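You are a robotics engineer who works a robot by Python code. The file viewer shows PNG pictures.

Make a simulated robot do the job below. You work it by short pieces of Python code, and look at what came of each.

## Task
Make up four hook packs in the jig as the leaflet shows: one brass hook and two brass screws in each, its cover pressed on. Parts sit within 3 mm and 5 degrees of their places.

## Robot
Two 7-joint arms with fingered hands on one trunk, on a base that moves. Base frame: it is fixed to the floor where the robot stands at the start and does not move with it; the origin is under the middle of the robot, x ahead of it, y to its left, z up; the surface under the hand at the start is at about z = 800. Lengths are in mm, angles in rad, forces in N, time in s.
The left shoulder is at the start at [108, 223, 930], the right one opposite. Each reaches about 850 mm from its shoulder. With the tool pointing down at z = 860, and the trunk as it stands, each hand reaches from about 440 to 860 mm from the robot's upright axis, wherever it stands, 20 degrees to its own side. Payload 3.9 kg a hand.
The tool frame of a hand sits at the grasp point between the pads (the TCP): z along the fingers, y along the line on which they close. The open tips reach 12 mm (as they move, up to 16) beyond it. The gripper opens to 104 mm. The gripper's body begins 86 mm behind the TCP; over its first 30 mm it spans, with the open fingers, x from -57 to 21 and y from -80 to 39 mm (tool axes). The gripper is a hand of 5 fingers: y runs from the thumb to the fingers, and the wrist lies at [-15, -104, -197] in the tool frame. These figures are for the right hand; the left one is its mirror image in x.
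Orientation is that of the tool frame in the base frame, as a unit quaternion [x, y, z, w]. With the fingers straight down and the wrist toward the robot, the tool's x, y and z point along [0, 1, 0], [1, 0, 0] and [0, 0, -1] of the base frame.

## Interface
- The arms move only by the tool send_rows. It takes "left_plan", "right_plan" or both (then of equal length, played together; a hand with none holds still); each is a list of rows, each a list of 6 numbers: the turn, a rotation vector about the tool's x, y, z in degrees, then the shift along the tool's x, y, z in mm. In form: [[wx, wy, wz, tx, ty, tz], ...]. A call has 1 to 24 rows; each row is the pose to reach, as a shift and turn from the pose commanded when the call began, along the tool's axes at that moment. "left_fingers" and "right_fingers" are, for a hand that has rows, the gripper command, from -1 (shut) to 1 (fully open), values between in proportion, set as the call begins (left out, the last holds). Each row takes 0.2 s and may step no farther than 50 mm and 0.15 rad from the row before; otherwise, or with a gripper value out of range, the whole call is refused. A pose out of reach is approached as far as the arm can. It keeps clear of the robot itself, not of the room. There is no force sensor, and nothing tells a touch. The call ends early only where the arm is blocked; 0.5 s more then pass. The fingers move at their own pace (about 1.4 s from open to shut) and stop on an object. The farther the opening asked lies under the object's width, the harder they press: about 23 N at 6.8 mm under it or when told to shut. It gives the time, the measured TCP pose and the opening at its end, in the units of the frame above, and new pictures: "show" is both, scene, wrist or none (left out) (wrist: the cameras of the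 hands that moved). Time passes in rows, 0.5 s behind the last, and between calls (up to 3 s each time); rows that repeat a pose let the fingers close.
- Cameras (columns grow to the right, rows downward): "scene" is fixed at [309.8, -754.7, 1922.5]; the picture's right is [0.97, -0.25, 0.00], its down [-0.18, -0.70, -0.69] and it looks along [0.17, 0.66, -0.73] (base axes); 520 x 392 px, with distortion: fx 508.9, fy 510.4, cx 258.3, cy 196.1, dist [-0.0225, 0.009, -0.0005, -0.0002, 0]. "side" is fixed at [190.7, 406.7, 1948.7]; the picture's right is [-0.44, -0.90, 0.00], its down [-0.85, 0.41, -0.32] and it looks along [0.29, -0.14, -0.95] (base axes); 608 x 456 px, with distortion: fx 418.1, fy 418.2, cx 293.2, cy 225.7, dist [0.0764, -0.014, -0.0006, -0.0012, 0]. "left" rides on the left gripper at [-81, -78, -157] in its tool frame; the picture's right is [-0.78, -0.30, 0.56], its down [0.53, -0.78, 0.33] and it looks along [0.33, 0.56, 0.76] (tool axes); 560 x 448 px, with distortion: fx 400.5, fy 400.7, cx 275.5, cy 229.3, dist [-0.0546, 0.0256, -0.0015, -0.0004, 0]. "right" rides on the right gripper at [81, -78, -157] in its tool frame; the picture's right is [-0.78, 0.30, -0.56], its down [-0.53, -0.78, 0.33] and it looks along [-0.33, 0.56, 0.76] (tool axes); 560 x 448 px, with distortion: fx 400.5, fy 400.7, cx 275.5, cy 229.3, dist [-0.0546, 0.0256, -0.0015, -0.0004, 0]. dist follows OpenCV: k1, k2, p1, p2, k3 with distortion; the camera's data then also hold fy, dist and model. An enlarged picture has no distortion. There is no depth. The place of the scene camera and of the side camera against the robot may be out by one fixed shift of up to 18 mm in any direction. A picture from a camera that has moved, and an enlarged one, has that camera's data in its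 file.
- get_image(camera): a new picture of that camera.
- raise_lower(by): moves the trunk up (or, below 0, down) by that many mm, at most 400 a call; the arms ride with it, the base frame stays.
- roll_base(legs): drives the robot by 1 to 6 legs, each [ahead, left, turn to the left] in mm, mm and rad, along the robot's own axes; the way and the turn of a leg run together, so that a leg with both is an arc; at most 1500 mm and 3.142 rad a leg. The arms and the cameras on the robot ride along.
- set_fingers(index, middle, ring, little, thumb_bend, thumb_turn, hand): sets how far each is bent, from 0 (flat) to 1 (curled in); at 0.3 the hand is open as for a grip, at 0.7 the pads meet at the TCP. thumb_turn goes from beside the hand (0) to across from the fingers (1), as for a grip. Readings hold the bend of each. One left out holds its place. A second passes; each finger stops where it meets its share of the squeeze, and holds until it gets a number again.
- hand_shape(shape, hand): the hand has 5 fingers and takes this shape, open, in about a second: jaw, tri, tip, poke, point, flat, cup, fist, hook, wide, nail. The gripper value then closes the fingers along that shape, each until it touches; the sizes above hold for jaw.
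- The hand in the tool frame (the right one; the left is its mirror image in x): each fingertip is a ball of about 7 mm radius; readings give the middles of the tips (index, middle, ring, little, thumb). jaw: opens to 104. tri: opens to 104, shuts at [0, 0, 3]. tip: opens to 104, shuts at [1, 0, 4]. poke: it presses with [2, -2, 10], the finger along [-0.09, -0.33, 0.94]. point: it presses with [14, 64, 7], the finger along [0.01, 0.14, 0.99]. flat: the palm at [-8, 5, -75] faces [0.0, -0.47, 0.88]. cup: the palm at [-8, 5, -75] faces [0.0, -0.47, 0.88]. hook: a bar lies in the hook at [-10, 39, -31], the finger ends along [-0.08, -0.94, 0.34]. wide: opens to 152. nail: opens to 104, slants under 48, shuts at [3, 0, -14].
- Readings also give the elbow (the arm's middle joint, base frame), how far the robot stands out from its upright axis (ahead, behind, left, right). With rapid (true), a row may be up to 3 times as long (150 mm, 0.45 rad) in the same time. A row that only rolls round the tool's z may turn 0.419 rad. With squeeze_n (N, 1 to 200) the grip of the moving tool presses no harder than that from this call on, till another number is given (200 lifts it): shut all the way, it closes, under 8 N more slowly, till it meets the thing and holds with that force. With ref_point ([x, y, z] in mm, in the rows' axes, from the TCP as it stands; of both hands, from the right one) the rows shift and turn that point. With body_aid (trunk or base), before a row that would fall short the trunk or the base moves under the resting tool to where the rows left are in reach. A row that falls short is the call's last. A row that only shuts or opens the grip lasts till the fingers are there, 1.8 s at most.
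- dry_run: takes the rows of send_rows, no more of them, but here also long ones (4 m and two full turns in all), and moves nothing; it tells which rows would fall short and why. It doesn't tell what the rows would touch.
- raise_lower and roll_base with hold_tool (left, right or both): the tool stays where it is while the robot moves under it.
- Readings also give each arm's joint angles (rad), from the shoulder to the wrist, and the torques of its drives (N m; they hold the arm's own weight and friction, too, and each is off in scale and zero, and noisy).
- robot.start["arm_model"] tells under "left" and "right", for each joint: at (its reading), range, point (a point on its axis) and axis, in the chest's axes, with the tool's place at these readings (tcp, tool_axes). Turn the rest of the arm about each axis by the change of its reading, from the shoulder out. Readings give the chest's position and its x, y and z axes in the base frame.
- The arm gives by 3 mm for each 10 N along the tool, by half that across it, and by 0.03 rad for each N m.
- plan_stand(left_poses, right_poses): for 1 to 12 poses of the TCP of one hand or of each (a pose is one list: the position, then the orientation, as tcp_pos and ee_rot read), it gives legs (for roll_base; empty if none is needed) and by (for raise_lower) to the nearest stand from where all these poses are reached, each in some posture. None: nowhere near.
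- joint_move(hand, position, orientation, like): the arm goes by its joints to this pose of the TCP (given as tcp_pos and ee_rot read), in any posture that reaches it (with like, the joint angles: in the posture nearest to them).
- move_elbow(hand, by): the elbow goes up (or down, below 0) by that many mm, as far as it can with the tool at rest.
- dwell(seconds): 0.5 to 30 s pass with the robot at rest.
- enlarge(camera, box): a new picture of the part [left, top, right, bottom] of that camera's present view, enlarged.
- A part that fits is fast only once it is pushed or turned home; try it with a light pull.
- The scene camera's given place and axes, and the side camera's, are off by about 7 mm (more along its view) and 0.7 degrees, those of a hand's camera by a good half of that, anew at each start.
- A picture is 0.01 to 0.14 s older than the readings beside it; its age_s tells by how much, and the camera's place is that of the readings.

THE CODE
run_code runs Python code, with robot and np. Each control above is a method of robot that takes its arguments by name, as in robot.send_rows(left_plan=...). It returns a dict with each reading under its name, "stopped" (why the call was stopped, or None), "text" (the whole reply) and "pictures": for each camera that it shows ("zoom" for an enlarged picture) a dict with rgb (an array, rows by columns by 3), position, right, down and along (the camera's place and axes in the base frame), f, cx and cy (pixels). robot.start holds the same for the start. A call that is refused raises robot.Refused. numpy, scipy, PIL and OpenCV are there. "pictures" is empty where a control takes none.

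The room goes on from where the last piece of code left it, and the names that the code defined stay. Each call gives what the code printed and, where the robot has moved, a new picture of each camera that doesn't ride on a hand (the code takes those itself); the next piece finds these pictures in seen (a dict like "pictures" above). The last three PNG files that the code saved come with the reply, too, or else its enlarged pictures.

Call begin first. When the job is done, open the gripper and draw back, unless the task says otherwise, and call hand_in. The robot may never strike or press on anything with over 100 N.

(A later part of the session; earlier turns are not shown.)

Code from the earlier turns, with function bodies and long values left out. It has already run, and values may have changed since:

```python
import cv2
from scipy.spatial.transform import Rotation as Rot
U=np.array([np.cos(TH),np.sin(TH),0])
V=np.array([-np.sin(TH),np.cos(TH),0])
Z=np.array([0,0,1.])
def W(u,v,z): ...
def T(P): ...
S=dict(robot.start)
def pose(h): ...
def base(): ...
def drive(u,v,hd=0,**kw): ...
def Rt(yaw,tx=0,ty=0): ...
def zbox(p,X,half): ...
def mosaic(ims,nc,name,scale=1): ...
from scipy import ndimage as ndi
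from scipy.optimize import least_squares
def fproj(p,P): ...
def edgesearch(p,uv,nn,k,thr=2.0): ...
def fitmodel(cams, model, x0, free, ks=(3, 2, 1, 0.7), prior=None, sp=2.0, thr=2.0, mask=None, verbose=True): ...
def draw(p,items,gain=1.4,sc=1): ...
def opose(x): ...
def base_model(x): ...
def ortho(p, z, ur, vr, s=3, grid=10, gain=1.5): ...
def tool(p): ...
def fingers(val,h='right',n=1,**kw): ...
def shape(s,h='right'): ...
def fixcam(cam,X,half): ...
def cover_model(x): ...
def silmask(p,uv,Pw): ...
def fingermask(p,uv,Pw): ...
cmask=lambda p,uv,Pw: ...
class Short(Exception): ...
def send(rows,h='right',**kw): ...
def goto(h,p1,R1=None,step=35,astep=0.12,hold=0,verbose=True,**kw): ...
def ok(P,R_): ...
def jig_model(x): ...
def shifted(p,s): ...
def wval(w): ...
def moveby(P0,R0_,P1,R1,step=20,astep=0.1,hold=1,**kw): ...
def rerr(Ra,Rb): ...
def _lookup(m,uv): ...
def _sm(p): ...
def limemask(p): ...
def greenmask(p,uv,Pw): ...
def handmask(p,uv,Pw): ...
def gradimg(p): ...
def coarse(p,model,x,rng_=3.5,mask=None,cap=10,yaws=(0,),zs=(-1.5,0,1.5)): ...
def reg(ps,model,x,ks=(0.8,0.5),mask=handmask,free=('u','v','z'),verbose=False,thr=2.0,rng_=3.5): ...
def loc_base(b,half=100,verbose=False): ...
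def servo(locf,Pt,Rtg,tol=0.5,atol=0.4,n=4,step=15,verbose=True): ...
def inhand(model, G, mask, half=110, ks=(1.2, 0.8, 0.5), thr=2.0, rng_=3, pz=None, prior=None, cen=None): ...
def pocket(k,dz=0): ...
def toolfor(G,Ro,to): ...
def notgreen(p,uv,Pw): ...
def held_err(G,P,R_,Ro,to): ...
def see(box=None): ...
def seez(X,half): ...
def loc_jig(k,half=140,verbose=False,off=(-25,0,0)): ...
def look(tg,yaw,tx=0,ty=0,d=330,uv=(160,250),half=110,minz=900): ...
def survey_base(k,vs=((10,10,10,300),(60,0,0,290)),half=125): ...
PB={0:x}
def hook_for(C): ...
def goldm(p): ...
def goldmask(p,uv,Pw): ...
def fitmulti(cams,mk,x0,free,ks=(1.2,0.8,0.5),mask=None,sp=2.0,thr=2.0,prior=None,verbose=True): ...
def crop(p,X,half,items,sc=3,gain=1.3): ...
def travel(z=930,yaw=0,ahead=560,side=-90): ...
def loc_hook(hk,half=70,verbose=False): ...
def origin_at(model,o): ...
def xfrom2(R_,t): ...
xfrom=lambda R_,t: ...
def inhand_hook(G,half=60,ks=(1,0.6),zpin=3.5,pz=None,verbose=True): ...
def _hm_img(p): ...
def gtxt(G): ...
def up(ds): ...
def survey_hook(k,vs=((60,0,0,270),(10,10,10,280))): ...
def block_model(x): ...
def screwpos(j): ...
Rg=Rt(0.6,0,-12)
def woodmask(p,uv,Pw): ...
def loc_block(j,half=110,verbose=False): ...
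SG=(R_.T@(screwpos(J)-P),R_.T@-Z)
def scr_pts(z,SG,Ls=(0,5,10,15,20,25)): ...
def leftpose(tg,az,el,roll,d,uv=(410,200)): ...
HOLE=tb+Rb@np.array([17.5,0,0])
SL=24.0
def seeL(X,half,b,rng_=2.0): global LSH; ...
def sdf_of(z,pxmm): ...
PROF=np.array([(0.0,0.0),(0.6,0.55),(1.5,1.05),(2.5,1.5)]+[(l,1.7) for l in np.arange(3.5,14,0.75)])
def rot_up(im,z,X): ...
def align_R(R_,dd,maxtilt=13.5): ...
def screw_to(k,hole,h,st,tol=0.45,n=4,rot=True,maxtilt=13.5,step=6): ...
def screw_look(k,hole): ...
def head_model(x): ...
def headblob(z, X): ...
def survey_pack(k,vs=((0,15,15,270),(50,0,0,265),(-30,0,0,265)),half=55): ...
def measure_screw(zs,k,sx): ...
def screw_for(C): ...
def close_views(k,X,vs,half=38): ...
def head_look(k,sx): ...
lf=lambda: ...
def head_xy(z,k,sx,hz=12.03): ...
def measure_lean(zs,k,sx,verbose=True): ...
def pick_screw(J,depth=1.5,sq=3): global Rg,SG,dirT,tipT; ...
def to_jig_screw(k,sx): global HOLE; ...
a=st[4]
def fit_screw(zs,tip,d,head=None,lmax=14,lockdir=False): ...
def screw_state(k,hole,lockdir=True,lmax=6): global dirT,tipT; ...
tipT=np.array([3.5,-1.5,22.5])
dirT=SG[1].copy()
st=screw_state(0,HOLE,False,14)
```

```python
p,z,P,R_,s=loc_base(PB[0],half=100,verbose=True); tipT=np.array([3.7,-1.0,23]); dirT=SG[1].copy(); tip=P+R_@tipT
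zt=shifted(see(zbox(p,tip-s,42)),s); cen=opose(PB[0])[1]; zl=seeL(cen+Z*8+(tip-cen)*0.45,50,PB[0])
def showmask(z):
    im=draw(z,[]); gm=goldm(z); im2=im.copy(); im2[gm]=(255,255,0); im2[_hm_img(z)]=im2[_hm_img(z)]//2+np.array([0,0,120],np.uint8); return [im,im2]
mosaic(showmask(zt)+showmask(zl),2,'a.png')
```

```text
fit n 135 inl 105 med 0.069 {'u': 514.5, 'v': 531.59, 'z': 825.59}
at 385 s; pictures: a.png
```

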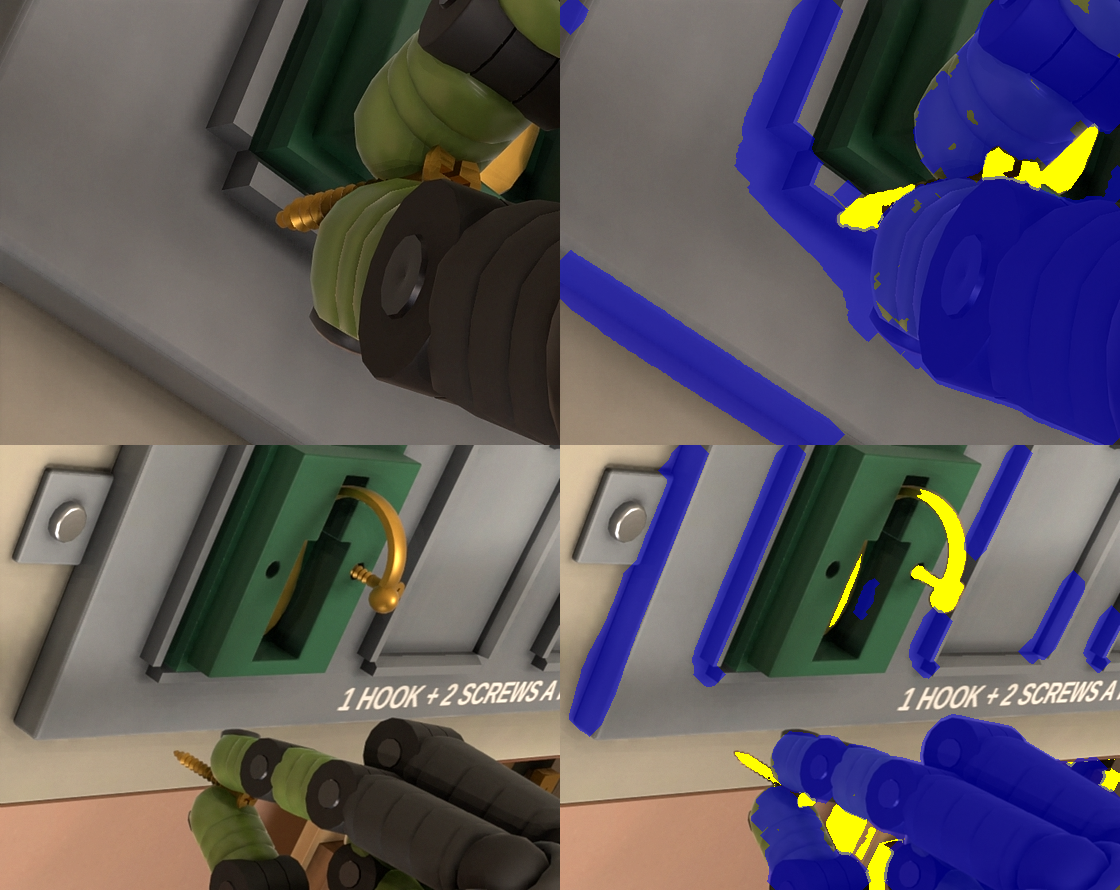

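```python
def _hm_img(p):
    g=_sm(p); m=ndi.binary_opening((g[...,1]>g[...,2]*1.35)&(g[...,1]>g[...,0]*0.99)&(g[...,0]>g[...,2]*1.2),iterations=2)
    return ndi.binary_dilation(ndi.binary_closing(m,iterations=3),iterations=1)
for i in range(3): st=screw_state(0,HOLE,False,14)
mosaic([cv2.resize(i,None,fx=1.7,fy=1.7) for i in st[4]],2,'a.png')
```

```text
tip-hole [-48.605  14.243   5.744] lean [ -7.585 -12.86 ] med 0.22 tipT [ 2.22  -0.627 24.946] head [3.376 2.338 1.158]
tip-hole [-48.431  14.565   6.037] lean [ -6.668 -12.441] med 0.25 tipT [ 2.862 -1.19  23.828] head [ 3.835  1.387 -0.014]
tip-hole [-48.444  14.502   5.999] lean [ -6.762 -12.768] med 0.25 tipT [ 2.779 -1.161 23.933] head [3.893 1.458 0.102]
at 385 s; pictures: a.png
```

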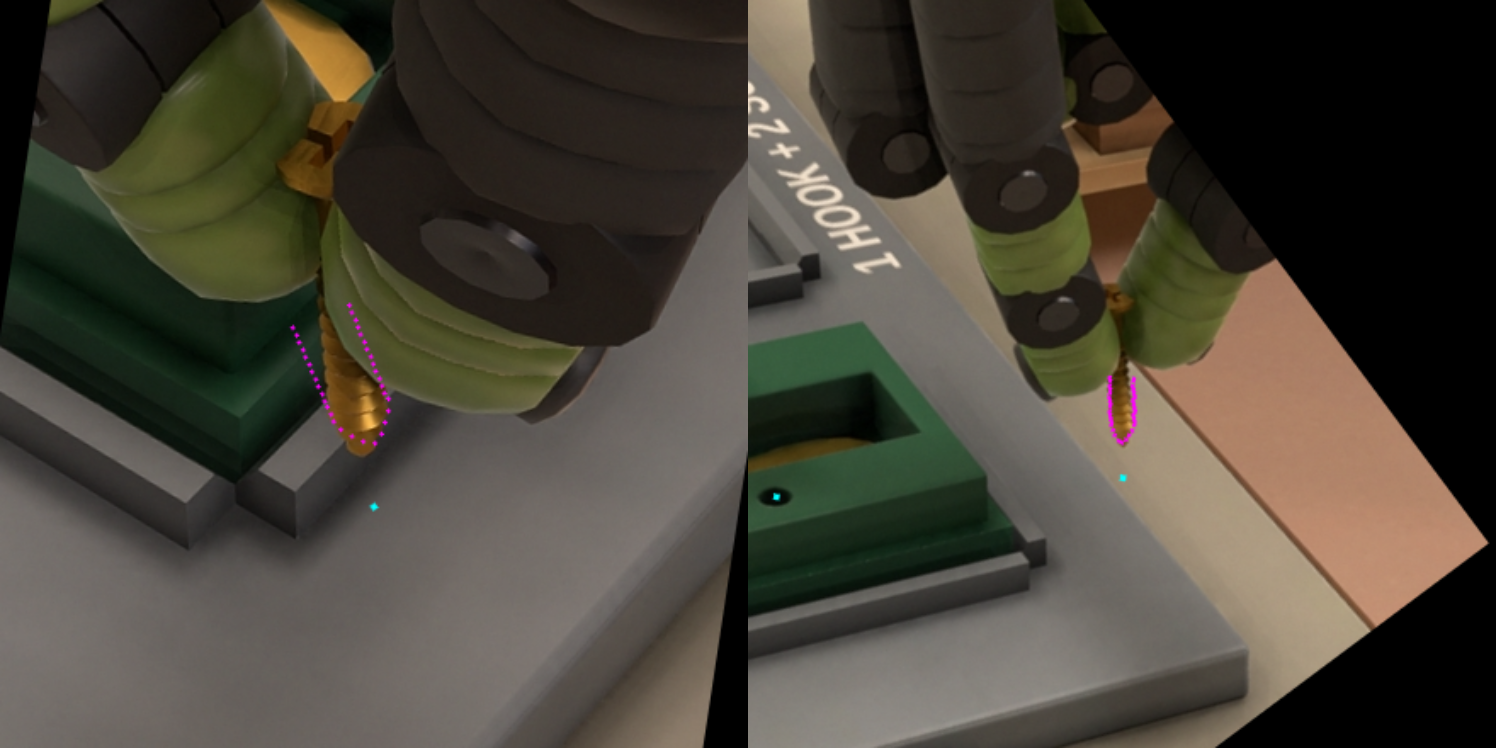

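```python
def sdf_of(z,pxmm):
    gm=ndi.binary_fill_holes(ndi.binary_closing(goldm(z),iterations=1)); gm=ndi.binary_opening(gm); fm=_hm_img(z)&~gm
    un=ndi.binary_closing(gm|fm,iterations=3)
    return ndi.gaussian_filter(np.where(gm,-ndi.distance_transform_edt(un)+0.5,ndi.distance_transform_edt(~gm)-0.5).astype(np.float32),0.8)/pxmm
def fit_screw(zs,tip,d,head=None,lmax=14,lockdir=False):
    data=[]
    for z in zs:
        pxmm=z['f']/np.linalg.norm(tip-z['position']); data.append((z,sdf_of(z,pxmm),ndi.binary_dilation(_hm_img(z),iterations=1)))
    e1=np.cross(d,U);e1/=np.linalg.norm(e1);e2=np.cross(d,e1); pr=PROF[PROF[:,0]<=lmax]
    def un(v):
        dd=d+e1*v[3]/20+e2*v[4]/20; return tip+v[:3],dd/np.linalg.norm(dd)
    def pts(v,z):
        t,dd=un(v); n=np.cross(dd,t-z['position']);n/=np.linalg.norm(n); c=t-pr[:,:1]*dd
        return fproj(z,np.vstack([c+pr[:,1:]*n,c-pr[:,1:]*n])),fproj(z,c)
    def res(v,val):
        if lockdir: v=np.r_[v,0,0]
        out=[]
        for (z,sdf,hm),(ok_,okc) in zip(data,val):
            uv,c=pts(v,z); w=np.tile(np.where(pr[:,0]<1,2.0,1.0),2)
            out.append((ndi.map_coordinates(sdf,[uv[:,1],uv[:,0]],order=1,mode='nearest')*w)[ok_])
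            out.append((np.maximum(0,ndi.map_coordinates(sdf,[c[:,1],c[:,0]],order=1,mode='nearest')+pr[:,1]*0.6))[okc&(pr[:,0]<5)])
        t,dd=un(v); out.append(v[:3]*0.03)
        if head is not None and not lockdir:
            e=t-dd*SL-head; e=e-dd*(e@dd)*0.8; out+=[e*0.1]*8
        return np.concatenate(out)
    v=np.zeros(3 if lockdir else 5); full=lambda v: np.r_[v,0,0][:5]
    for fs in(1.0,0.5,0.3,0.2):
        val=[]
        for z,sdf,hm in data:
            uv,c=pts(full(v),z); val.append((~_lookup(hm,uv),~_lookup(hm,c)))
        s=least_squares(res,v,args=(val,),loss='cauchy',f_scale=fs); v=s.x
    t,dd=un(full(v)); return t,dd,np.median(abs(s.fun)),[pts(full(v),z)[0] for z in zs]
tipT=np.array([3.7,-1.0,23]); dirT=SG[1].copy()
for i in range(3): st=screw_state(0,HOLE,False,14)
mosaic([cv2.resize(i,None,fx=1.7,fy=1.7) for i in st[4]],2,'a.png')
```

```text
tip-hole [-48.083  15.384   6.462] lean [-2.376 -1.767] med 0.06 tipT [ 3.59  -0.833 23.257] head [ 0.066 -0.122 -0.472]
tip-hole [-48.04   15.474   6.565] lean [-1.946 -1.325] med 0.06 tipT [ 3.651 -0.782 23.154] head [-0.055 -0.254 -0.552]
tip-hole [-48.212  15.255   6.387] lean [-6.369  0.331] med 0.08 tipT [ 3.492 -0.999 23.324] head [-0.902  1.374 -0.151]
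at 385 s; pictures: a.png
```

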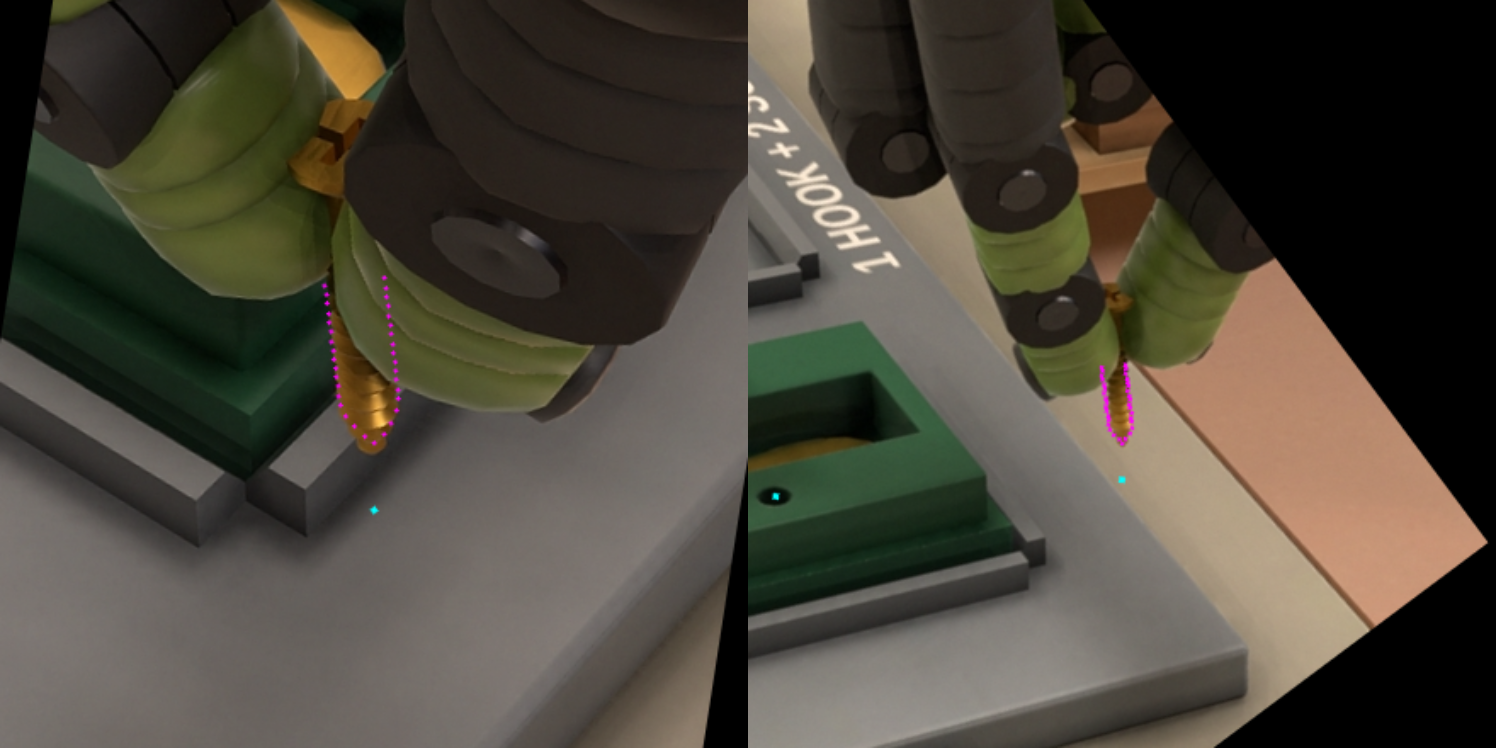

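```python
tipT=np.array([3.62,-0.8,23.2]); dirT=tipT-np.array([0,-0.2,-0.5]); dirT/=np.linalg.norm(dirT)
P,R_=st[:2]; R1=align_R(R_,R_@dirT); moveby(P,R_,HOLE-U*30+V*6+Z*16-R1@tipT,R1,step=10)
goto('right',HOLE+Z*7-R1@tipT,R1,step=10,hold=2,verbose=False); st=screw_state(0,HOLE)
st=screw_to(0,HOLE,2.2,st,rot=False,tol=0.4); a=st[4]
P,R_,t,dd,ims=st
if abs(T(t-HOLE)[:2]).max()<0.8:
    moveby(P,R_,P+(HOLE-t)*np.array([.7,.7,1])-Z*4,R_,step=1.5,hold=2); P,R_,t,ims=screw_look(0,HOLE); a=a+ims
mosaic(a,4,'a.png')
```

```text
tip-hole [0.432 0.33  6.954] lean [ 0.202 -0.006] med 0.06 tipT [ 4.353 -1.523 22.736] head [ 0.73  -0.923 -0.981]
tip-hole [0.742 0.819 2.278] lean [0.265 0.015] med 0.05 tipT [ 4.494 -1.598 22.313] head [ 0.871 -0.998 -1.405]
tip-hole [-0.265 -0.261  2.049] lean [0.368 0.084] med 0.04 tipT [ 4.491 -1.597 22.268] head [ 0.869 -0.997 -1.45 ]
expected tip-hole [-0.758  0.551 -3.279] [2.0, 6.8, 6.1] [0.8, -9.3, 2.9]
at 390 s; pictures: scene, side, a.png
```

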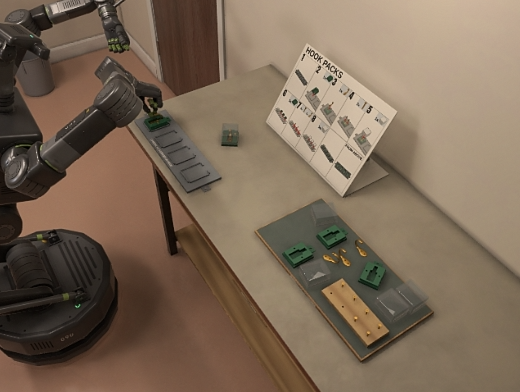

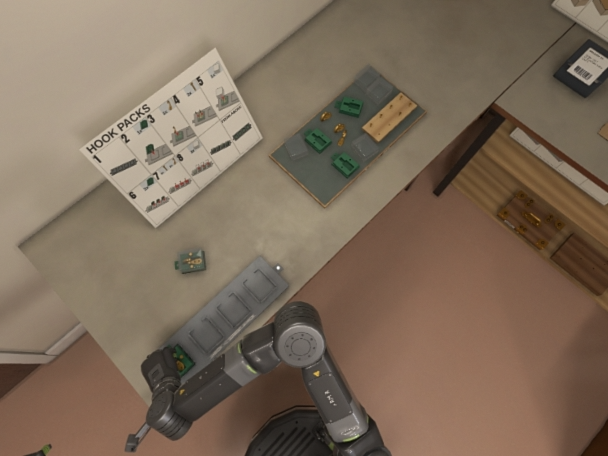

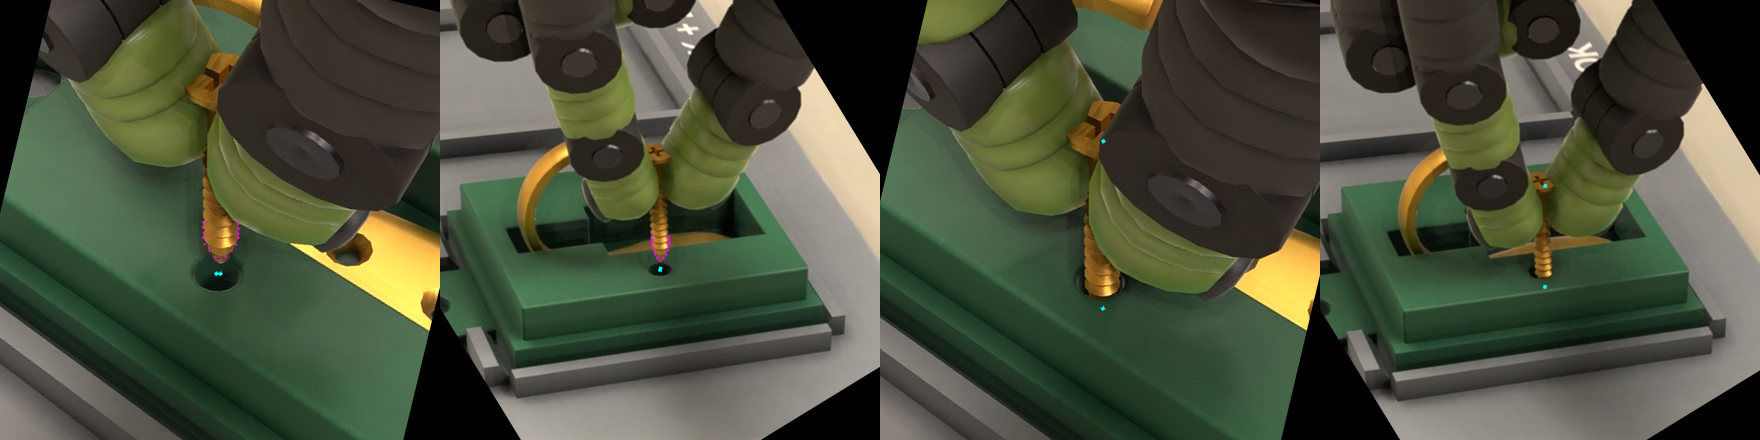

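```python
moveby(P,R_,P+(HOLE-t)*np.array([.8,.8,1])-Z*9.0,R_,step=1.5,hold=2); P,R_,t,ims=screw_look(0,HOLE)
send([[0]*6]*3,squeeze_n=1); print(S['right_fingertips'][0],S['right_fingertips'][4])
fingers(wval(14),n=1); send([[0]*6]*2)
P,R_,h,im=head_look(0,-17.5)
mosaic(ims+[im],3,'a.png')
```

```text
expected tip-hole [-0.275  0.421 -9.585] [2.0, 6.8, 6.1] [0.8, -9.3, 2.9]
[0.6, 5.1, 3.5] [0.6, -10.7, 3.2]
head [ 1.726 -1.972] index [ 0.55  14.642 -2.536] thumb [  1.463 -13.15   -3.485]
at 396 s; pictures: scene, side, a.png
```

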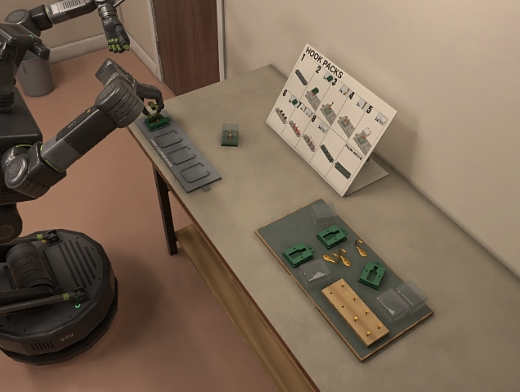

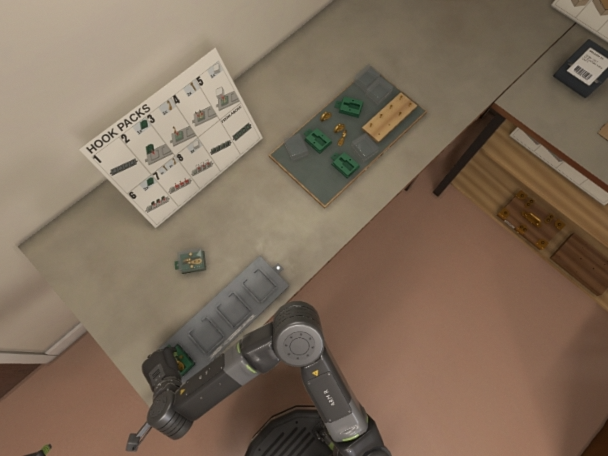

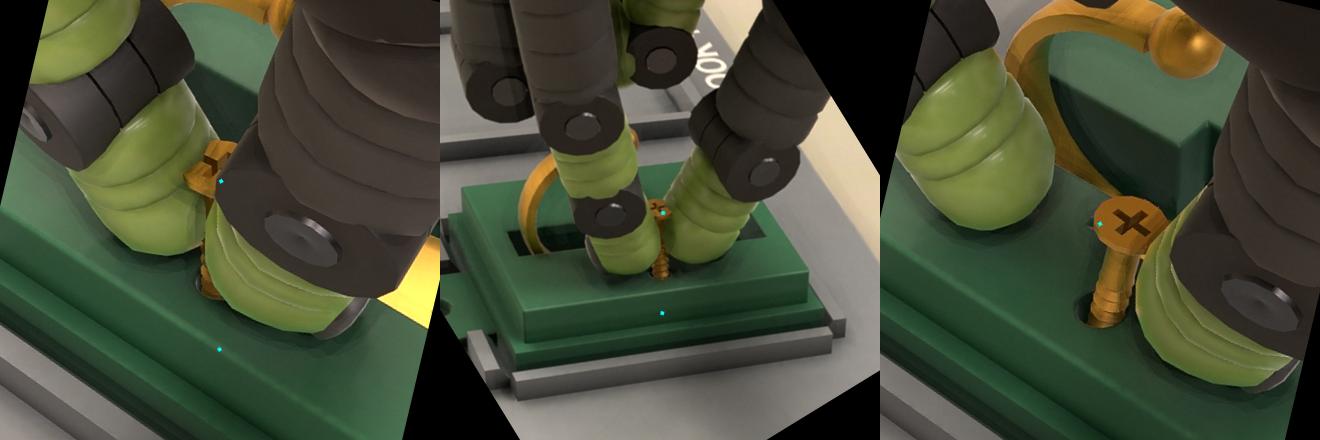

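```python
def nudge(k,sx,h,d,who,yaw,tilt=-8,stop=0.7,lat=0.0,step=0.6,nmax=12,tx=0):
    # push the head along d (base x,y) with finger who (0 index, 4 thumb)
    Rb,tb=opose(PB[k]); X=tb+Rb@[sx,0,12]; d=np.array(d,float)/np.linalg.norm(d); D=Rb@np.r_[d,0]; N=np.cross(Z,D)
    Rn=Rt(PB[k]['yaw']+yaw,tx,tilt); ft=np.array([0.8,14.6,4.4]) if who==0 else np.array([0.3,-14.6,3.1]); rad=6.9 if who==0 else 7.6
    P,R_=pose('right')
    if P[2]<X[2]+40: up((3,8,15,25,35,45))
    C=X+Rb@np.r_[h,0]-D*(3.5+rad+1.6)-Z*0.5+N*lat; Pn=C-Rn@ft
    goto('right',Pn+Z*42,Rn,hold=1,verbose=False); lf=lambda: loc_base(PB[k],half=100)
    servo(lf,Pn+Z*13,Rn,n=2,step=8,tol=0.7,verbose=False); servo(lf,Pn,Rn,n=2,step=4,verbose=False)
    P,R_,h,im=head_look(k,sx); ims=[im]; n=0
    while n<nmax and h@d<stop:
        moveby(P,R_,P+D*step,R_,step=0.3,hold=2); P,R_,h,im=head_look(k,sx); ims.append(im); n+=1
    moveby(P,R_,P-D*2.5,R_,step=0.8,hold=2); P,R_,h,im=head_look(k,sx); ims.append(im)
    return h,ims
h,ims=nudge(0,-17.5,h,(-0.7,0.7),4,42)
mosaic(ims[-8:],4,'a.png')
```

```text
head [ 1.862 -1.938] index [-8.743  9.335 -1.009] thumb [ 10.811 -10.459  -1.009]
head [ 1.803 -1.817] index [-8.964  9.684 -0.816] thumb [ 10.584 -10.115  -0.813]
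head [ 1.815 -1.855] index [-9.01   9.622 -0.872] thumb [ 10.541 -10.174  -0.867]
head [ 1.855 -1.941] index [-9.037 10.076 -1.039] thumb [10.55  -9.685 -1.08 ]
head [ 0.219 -1.784] index [-10.013  10.905  -1.003] thumb [ 9.574 -8.855 -1.009]
head [-1.456 -2.398] index [-10.804  11.753  -0.729] thumb [ 8.746 -8.044 -0.741]
head [-1.182 -1.765] index [-10.734  11.573  -0.432] thumb [ 8.815 -8.225 -0.453]
head [-1.967 -2.265] index [-11.491  12.581  -0.454] thumb [ 8.735 -7.541  0.477]
head [-1.677 -1.648] index [-11.535  12.484  -0.492] thumb [ 8.694 -7.634  0.44 ]
head [-1.943 -1.83 ] index [-11.497  12.991  -0.514] thumb [ 8.731 -7.13   0.415]
head [-1.695 -0.958] index [-12.354  13.15   -0.771] thumb [ 7.996 -7.812 -0.723]
head [-1.713 -0.423] index [-12.366  13.555  -0.852] thumb [ 7.983 -7.406 -0.803]
head [-1.611 -1.564] index [-10.633  12.157  -1.255] thumb [ 9.71  -8.811 -1.222]
at 418 s; pictures: scene, side, a.png
```

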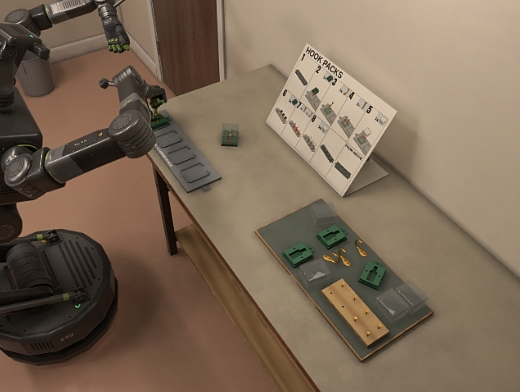

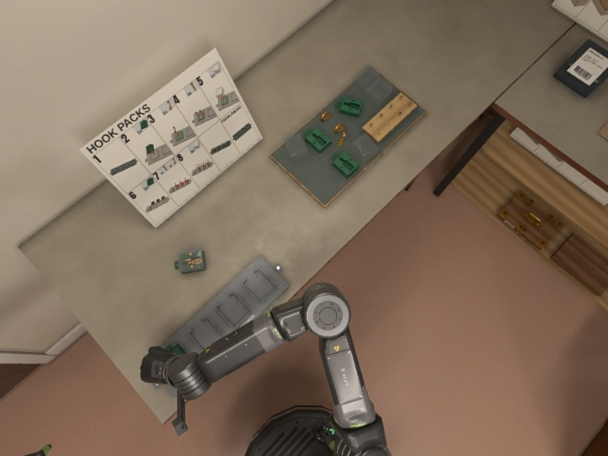

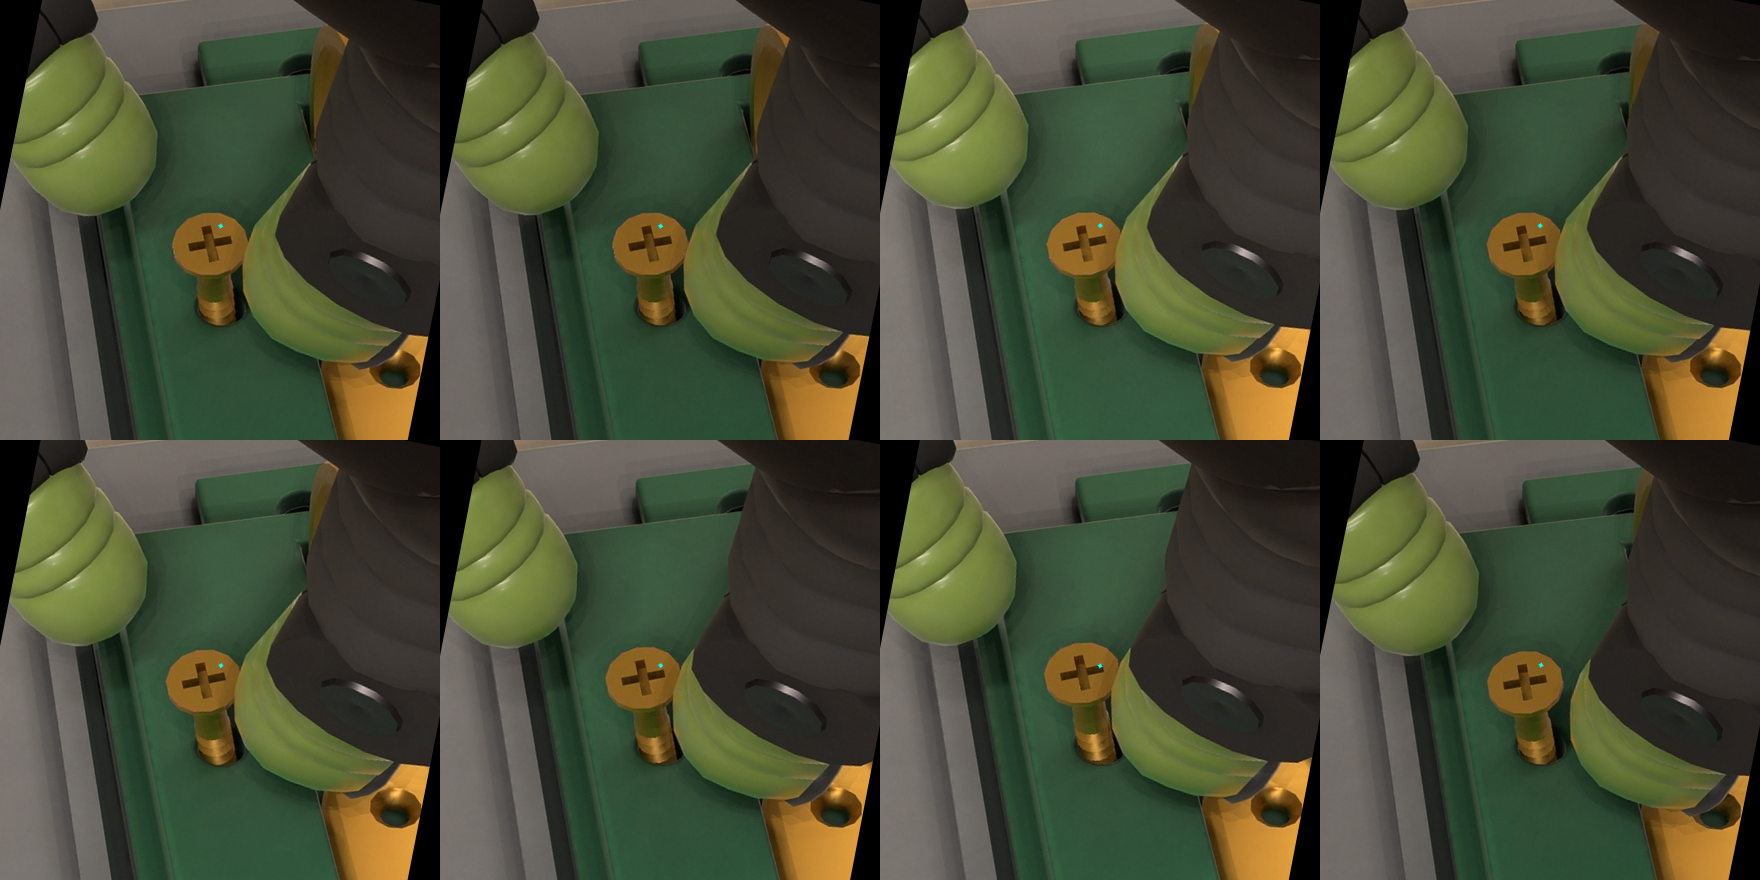

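```python
up((3,8,15,25,35,50))
shape('poke'); print(S['right_fingertips'],S['right_bend'])
Rn=Rt(PB[0]['yaw'],-8,-8); X=HOLE+Z*12; FT=np.array(S['right_fingertips'][0])
goto('right',X+Z*32-Rn@FT,Rn,hold=2)
def both(k,X,items=[],half=42):
    p,z,P,R_,s=loc_base(PB[k],half=100); zt=shifted(see(zbox(p,X-s,half)),s); zl=seeL(opose(PB[k])[1]+Z*12,42,PB[k])
    return P,R_,zt,zl
P,R_,zt,zl=both(0,X+Z*10,half=60); ft=np.array(S['right_fingertips'])@R_.T+P
mosaic([rot_up(draw(z,[ft]),z,X+Z*10) for z in(zt,zl)]+[draw(see(),[ft])],3,'a.png')
```

```text
[[1.8, 7.5, 5.3], [-9.2, -3.7, -45.1], [-24.9, -7.5, -48.6], [-38.3, -8.7, -58.0], [11.4, 1.4, -37.9]] [0.65, 0.92, 0.91, 0.93, 1.0, 0.93]
right at [504.957 547.033 874.8  ] err [ 0.057 -1.103  0.221] rot err [ 0.039 -0.307 -0.148] w 0.3
at 423 s; pictures: scene, side, a.png
```

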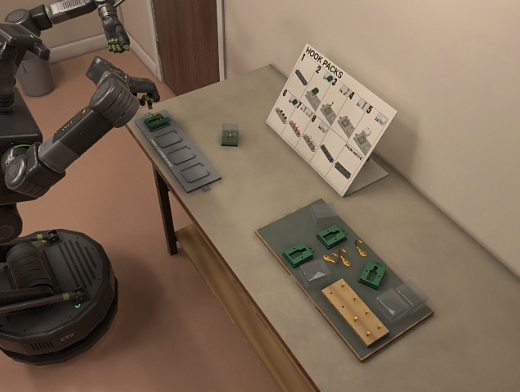

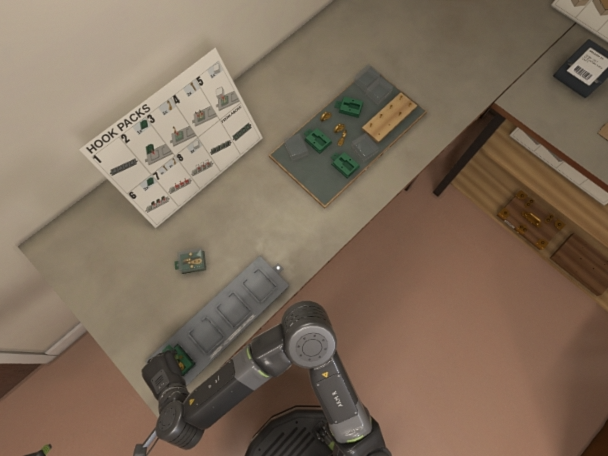

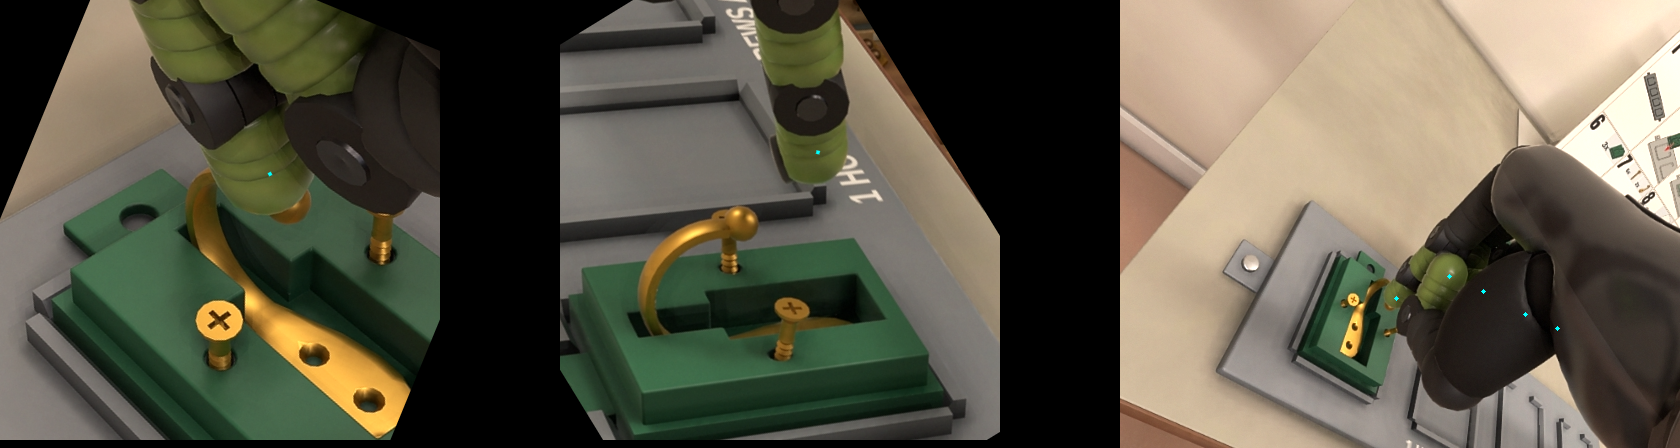

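```python
def ball_for(C):
    def m(x):
        R_,t=opose(x); c=R_.T@(np.array(C)-t); v=-c/np.linalg.norm(c); e1=np.cross(v,[0,0,1]);e1/=np.linalg.norm(e1);e2=np.cross(v,e1)
        if e2[2]>0: e2=-e2
        pts=[x['r']*(np.cos(a)*e1+np.sin(a)*e2) for a in np.radians(np.linspace(10,170,17))]
        return list(zip(pts[:-1],pts[1:])),[],R_,t
    return m
def fit_ball(zs,c0,r=6.5,fr=False):
    t=T(c0); x=fitmulti(zs,ball_for,dict(u=t[0],v=t[1],z=t[2],yaw=0,r=r),['u','v','z']+(['r'] if fr else []),ks=(1.5,0.8,0.5),sp=0.4,verbose=fr,mask=lambda p,uv,Pw:_lookup(ndi.binary_dilation(_hm_img(p),iterations=12),uv)); return x
def head3d(zs,k,sx,hz=12.08):
    Rb,tb=opose(PB[k]); X=tb+Rb@[sx,0,0]; hs=np.array([head_xy(z,k,sx,hz)[0] for z in zs]); h=hs[0]
    x=fitmodel(zs,head_model,xfrom(Rb@Rot.from_rotvec([-h[1]/20,h[0]/20,0]).as_matrix(),X+Rb@np.r_[h,hz]),['u','v','z'],ks=(0.6,0.35),sp=0.5,verbose=False)
    return Rb.T@(opose(x)[1]-X),x
print(S['right_fingertips'])
xb_=fit_ball([zt,zl],ft[0],fr=True); cb=opose(xb_)[1]; FT=R_.T@(cb-P); print('ball in tool',FT)
h3,xh_=head3d([zt,zl],0,-17.5); print(h3)
mosaic([cv2.resize(rot_up(draw(z,[ball_for(z['position'])(xb_),head_model(xh_)]),z,X+Z*10),None,fx=1.7,fy=1.7) for z in(zt,zl)],2,'a.png')
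```

```text
[[2.1, -1.3, 3.5], [-8.6, -4.3, -47.1], [-25.0, -8.1, -55.2], [-36.6, -9.8, -61.8], [5.3, -3.3, -40.9]]
fit n 64 inl 53 med 0.074 {'u': 506.18, 'v': 547.8, 'z': 871.16, 'r': 6.78}
ball in tool [1.989 0.01  2.59 ]
[-1.867 -1.848 11.922]
at 423 s; pictures: a.png
```

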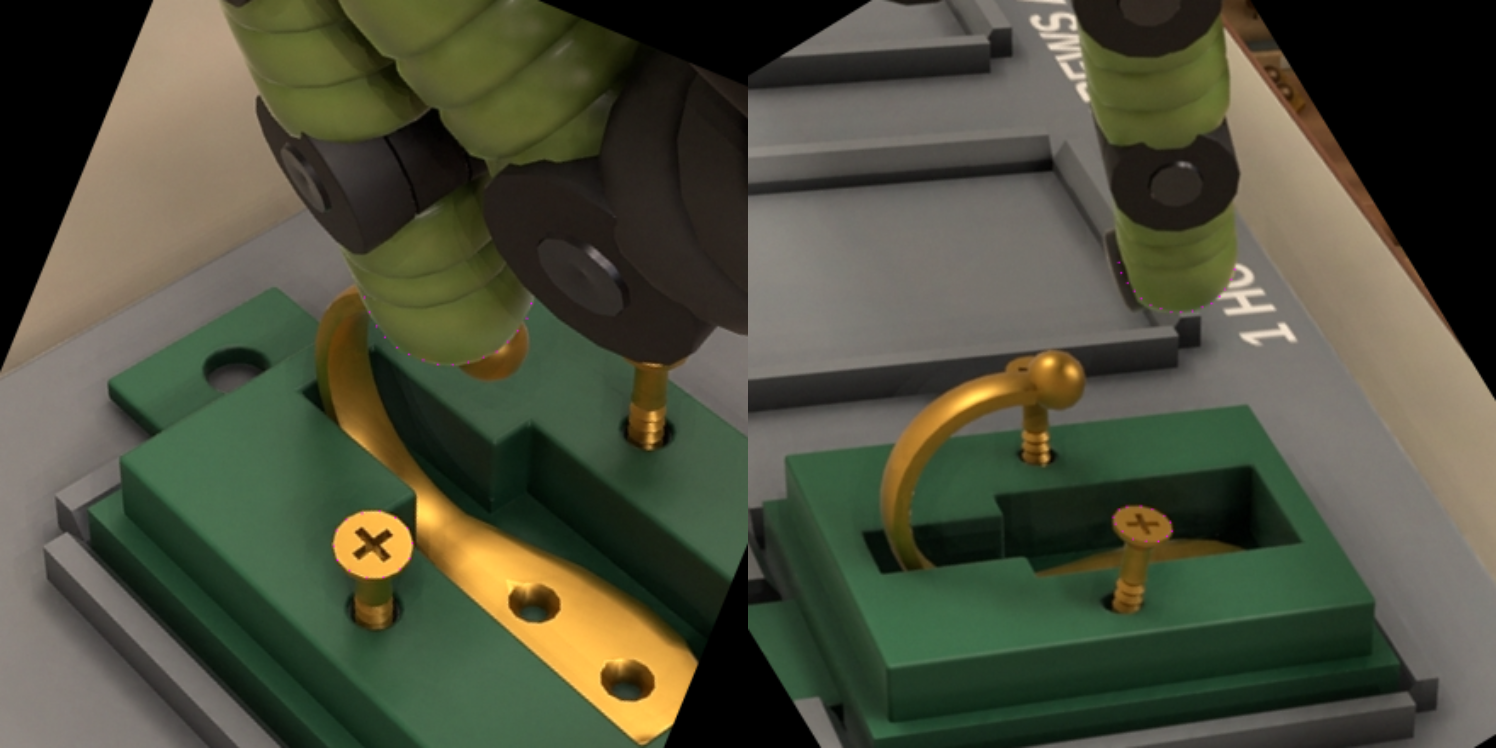

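```python
RB=6.8
def ball_state(k,sx):
    global FT
    Rb,tb=opose(PB[k]); X=tb+Rb@[sx,0,0]; P,R_,zt,zl=both(k,X+Z*14,half=48)
    x=fit_ball([zt,zl],P+R_@FT,RB); c=opose(x)[1]; d=R_.T@(c-P)-FT
    if np.linalg.norm(d)<2: FT=FT+d*0.5
    else: c=P+R_@FT; print('ball fit off',d)
    ims=[rot_up(draw(z,[ball_for(z['position'])(x)]),z,X+Z*8) for z in(zt,zl)]
    return P,R_,Rb.T@(c-X),[zt,zl],ims
def ball_to(k,sx,tgt,tol=0.35,n=4,step=3):
    Rb,tb=opose(PB[k]); P,R_,c,zs,ims=ball_state(k,sx)
    for it in range(n):
        e=np.array(tgt)-c
        if abs(e).max()<tol: break
        moveby(P,R_,P+Rb@e,R_,step=step,hold=2); P,R_,c,zs,ims=ball_state(k,sx)
    print('ball',c,'bottom',round(c[2]-RB,2)); return P,R_,c,zs,ims
def drag(k,sx,h,goal,press=0.8):
    Rb,tb=opose(PB[k]); h=np.array(h[:2]); ims=[]
    P,R_,c,zs,im=ball_to(k,sx,np.r_[h,12+RB+5],tol=0.6,n=2,step=6)
    P,R_,c,zs,im=ball_to(k,sx,np.r_[h,12+RB+1.5],tol=0.45,n=3); 
    for it in range(3):
        if c[2]-RB<12-press+0.3: break
        moveby(P,R_,P-Z*(c[2]-RB-12+press),R_,step=0.8,hold=2); P,R_,c,zs,im=ball_state(k,sx); print('touch',c,round(c[2]-RB,2))
    ims+=im; c0=c.copy(); want=np.array(goal)-h
    for it in range(3):
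        e=want-(c-c0)[:2]
        if it and (abs(e).max()<0.3 or e@want<0): break
        moveby(P,R_,P+Rb@np.r_[e*(0.85 if it==0 else 1),0],R_,step=0.5,hold=2); P,R_,c,zs,im=ball_state(k,sx); print('dragged',c-c0)
    ims+=im
    up((0.7,1.5,2.5,4,7,11,16,16)); P,R_,zt,zl=both(k,tb+Rb@[sx,0,10],half=45); h3,x=head3d([zt,zl],k,sx); print('head now',h3)
    ims+=[rot_up(draw(z,[head_model(x)]),z,tb+Rb@[sx,0,8]) for z in(zt,zl)]
    return h3,ims
h3,ims=drag(0,-17.5,h3,(0.9,0.9))
mosaic([ims[i] for i in(0,2,4,1,3,5)],3,'a.png')
```

```text
ball [-1.412 -1.842 23.688] bottom 16.89
ball [-1.62  -1.367 20.546] bottom 13.75
touch [-2.399 -0.071 18.013] 11.21
dragged [2.835 2.297 0.368]
dragged [ 3.321  0.446 -0.583]
dragged [ 2.06   4.102 -0.455]
head now [-1.688 -0.386 12.122]
at 437 s; pictures: scene, side, a.png
```

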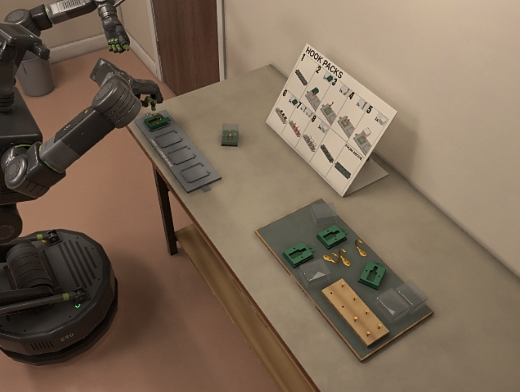

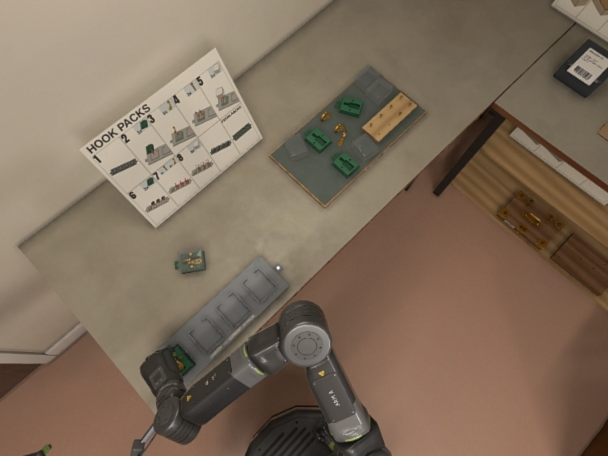

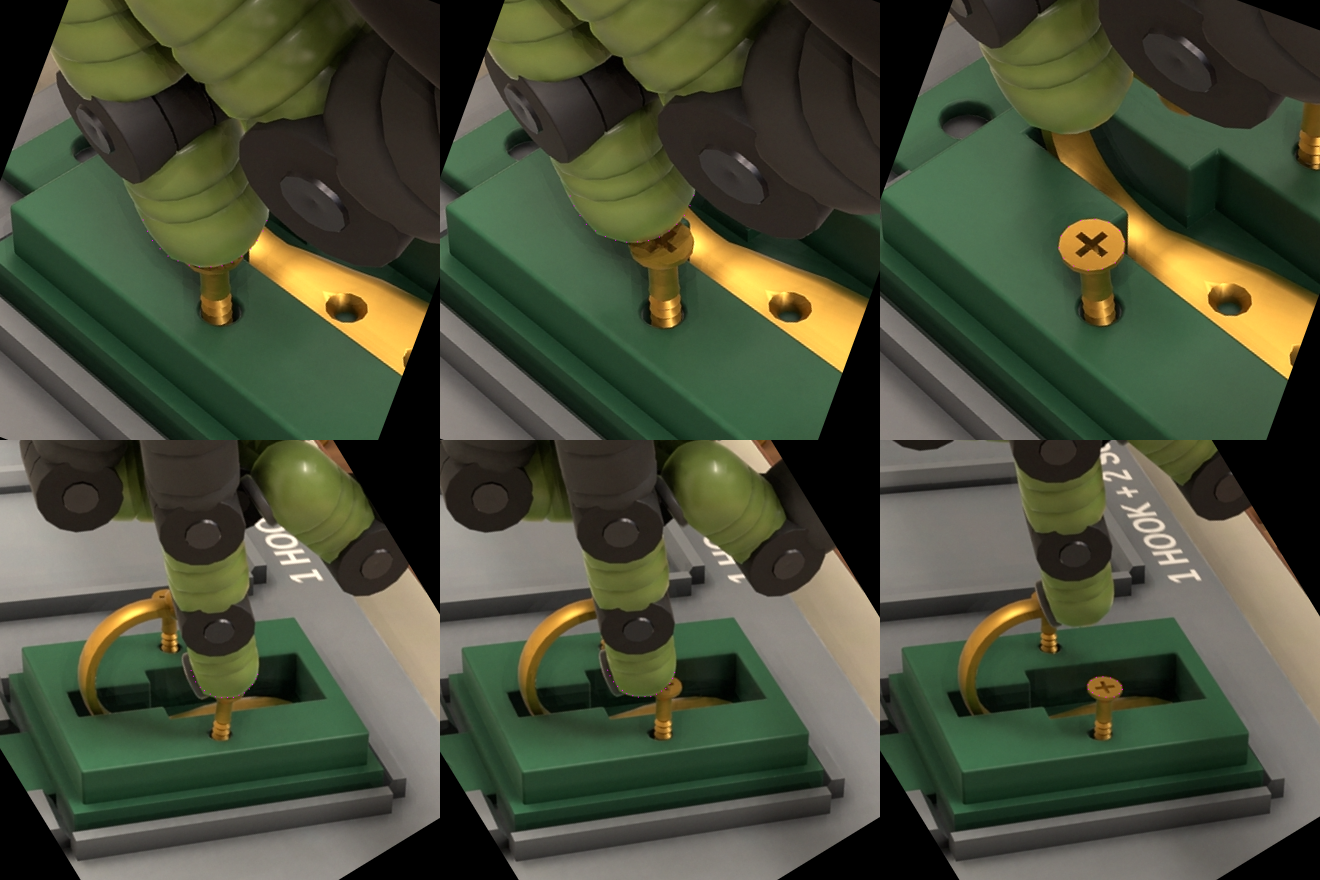

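```python
FT=np.array([2.0,-0.5,2.9])
def ball_state(k,sx):
    Rb,tb=opose(PB[k]); X=tb+Rb@[sx,0,0]; P,R_,zt,zl=both(k,X+Z*10,half=45); c=P+R_@FT; t=T(c); x=dict(u=t[0],v=t[1],z=t[2],yaw=0,r=RB)
    ims=[rot_up(draw(z,[ball_for(z['position'])(x),np.array([X,X+Z*12])]),z,X+Z*8) for z in(zt,zl)]
    return P,R_,Rb.T@(c-X),[zt,zl],ims
def drag(k,sx,h,goal,press=1.6):
    Rb,tb=opose(PB[k]); h=np.array(h[:2]); ims=[]; want=np.array(goal)-h
    P,R_,c,zs,im=ball_to(k,sx,np.r_[h,12+RB+5],tol=0.8,n=2,step=6)
    P,R_,c,zs,im=ball_to(k,sx,np.r_[h,12+RB+1.5],tol=0.6,n=2)
    for it in range(3):
        if c[2]-RB<12-press+0.4: break
        moveby(P,R_,P-Z*(c[2]-RB-12+press),R_,step=0.8,hold=2); P,R_,c,zs,im=ball_state(k,sx); print('touch',c,round(c[2]-RB,2),S['right_fingertips'][0])
    ims+=im; c0=c.copy()
    for it in range(3):
        e=want-(c-c0)[:2]
        if it and (abs(e).max()<0.35 or e@want<0): break
        moveby(P,R_,P+Rb@np.r_[e*(0.85 if it==0 else 1),0],R_,step=0.5,hold=2); P,R_,c,zs,im=ball_state(k,sx); print('dragged',c-c0,S['right_fingertips'][0])
    ims+=im
    up((0.7,1.5,2.5,4,7,11,16,16)); P,R_,zt,zl=both(k,tb+Rb@[sx,0,10],half=45); h3,x=head3d([zt,zl],k,sx); print('head now',h3)
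    ims+=[rot_up(draw(z,[head_model(x)]),z,tb+Rb@[sx,0,8]) for z in(zt,zl)]
    return h3,ims
h3,ims=drag(0,-17.5,h3,(0.9,0.85))
mosaic([ims[i] for i in(0,2,4,1,3,5)],3,'a.png')
```

```text
ball [-1.787 -0.671 23.571] bottom 16.77
ball [-1.93  -0.009 19.994] bottom 13.19
touch [-1.772  0.039 17.811] 11.01 [2.0, 0.0, 2.6]
touch [-1.529  0.102 17.564] 10.76 [2.9, 2.2, 3.8]
dragged [ 1.949  0.853 -0.368] [1.4, 0.4, 3.2]
dragged [ 2.53   1.007 -0.089] [1.4, 0.4, 3.2]
head now [ 1.262  2.275 12.032]
at 446 s; pictures: scene, side, a.png
```

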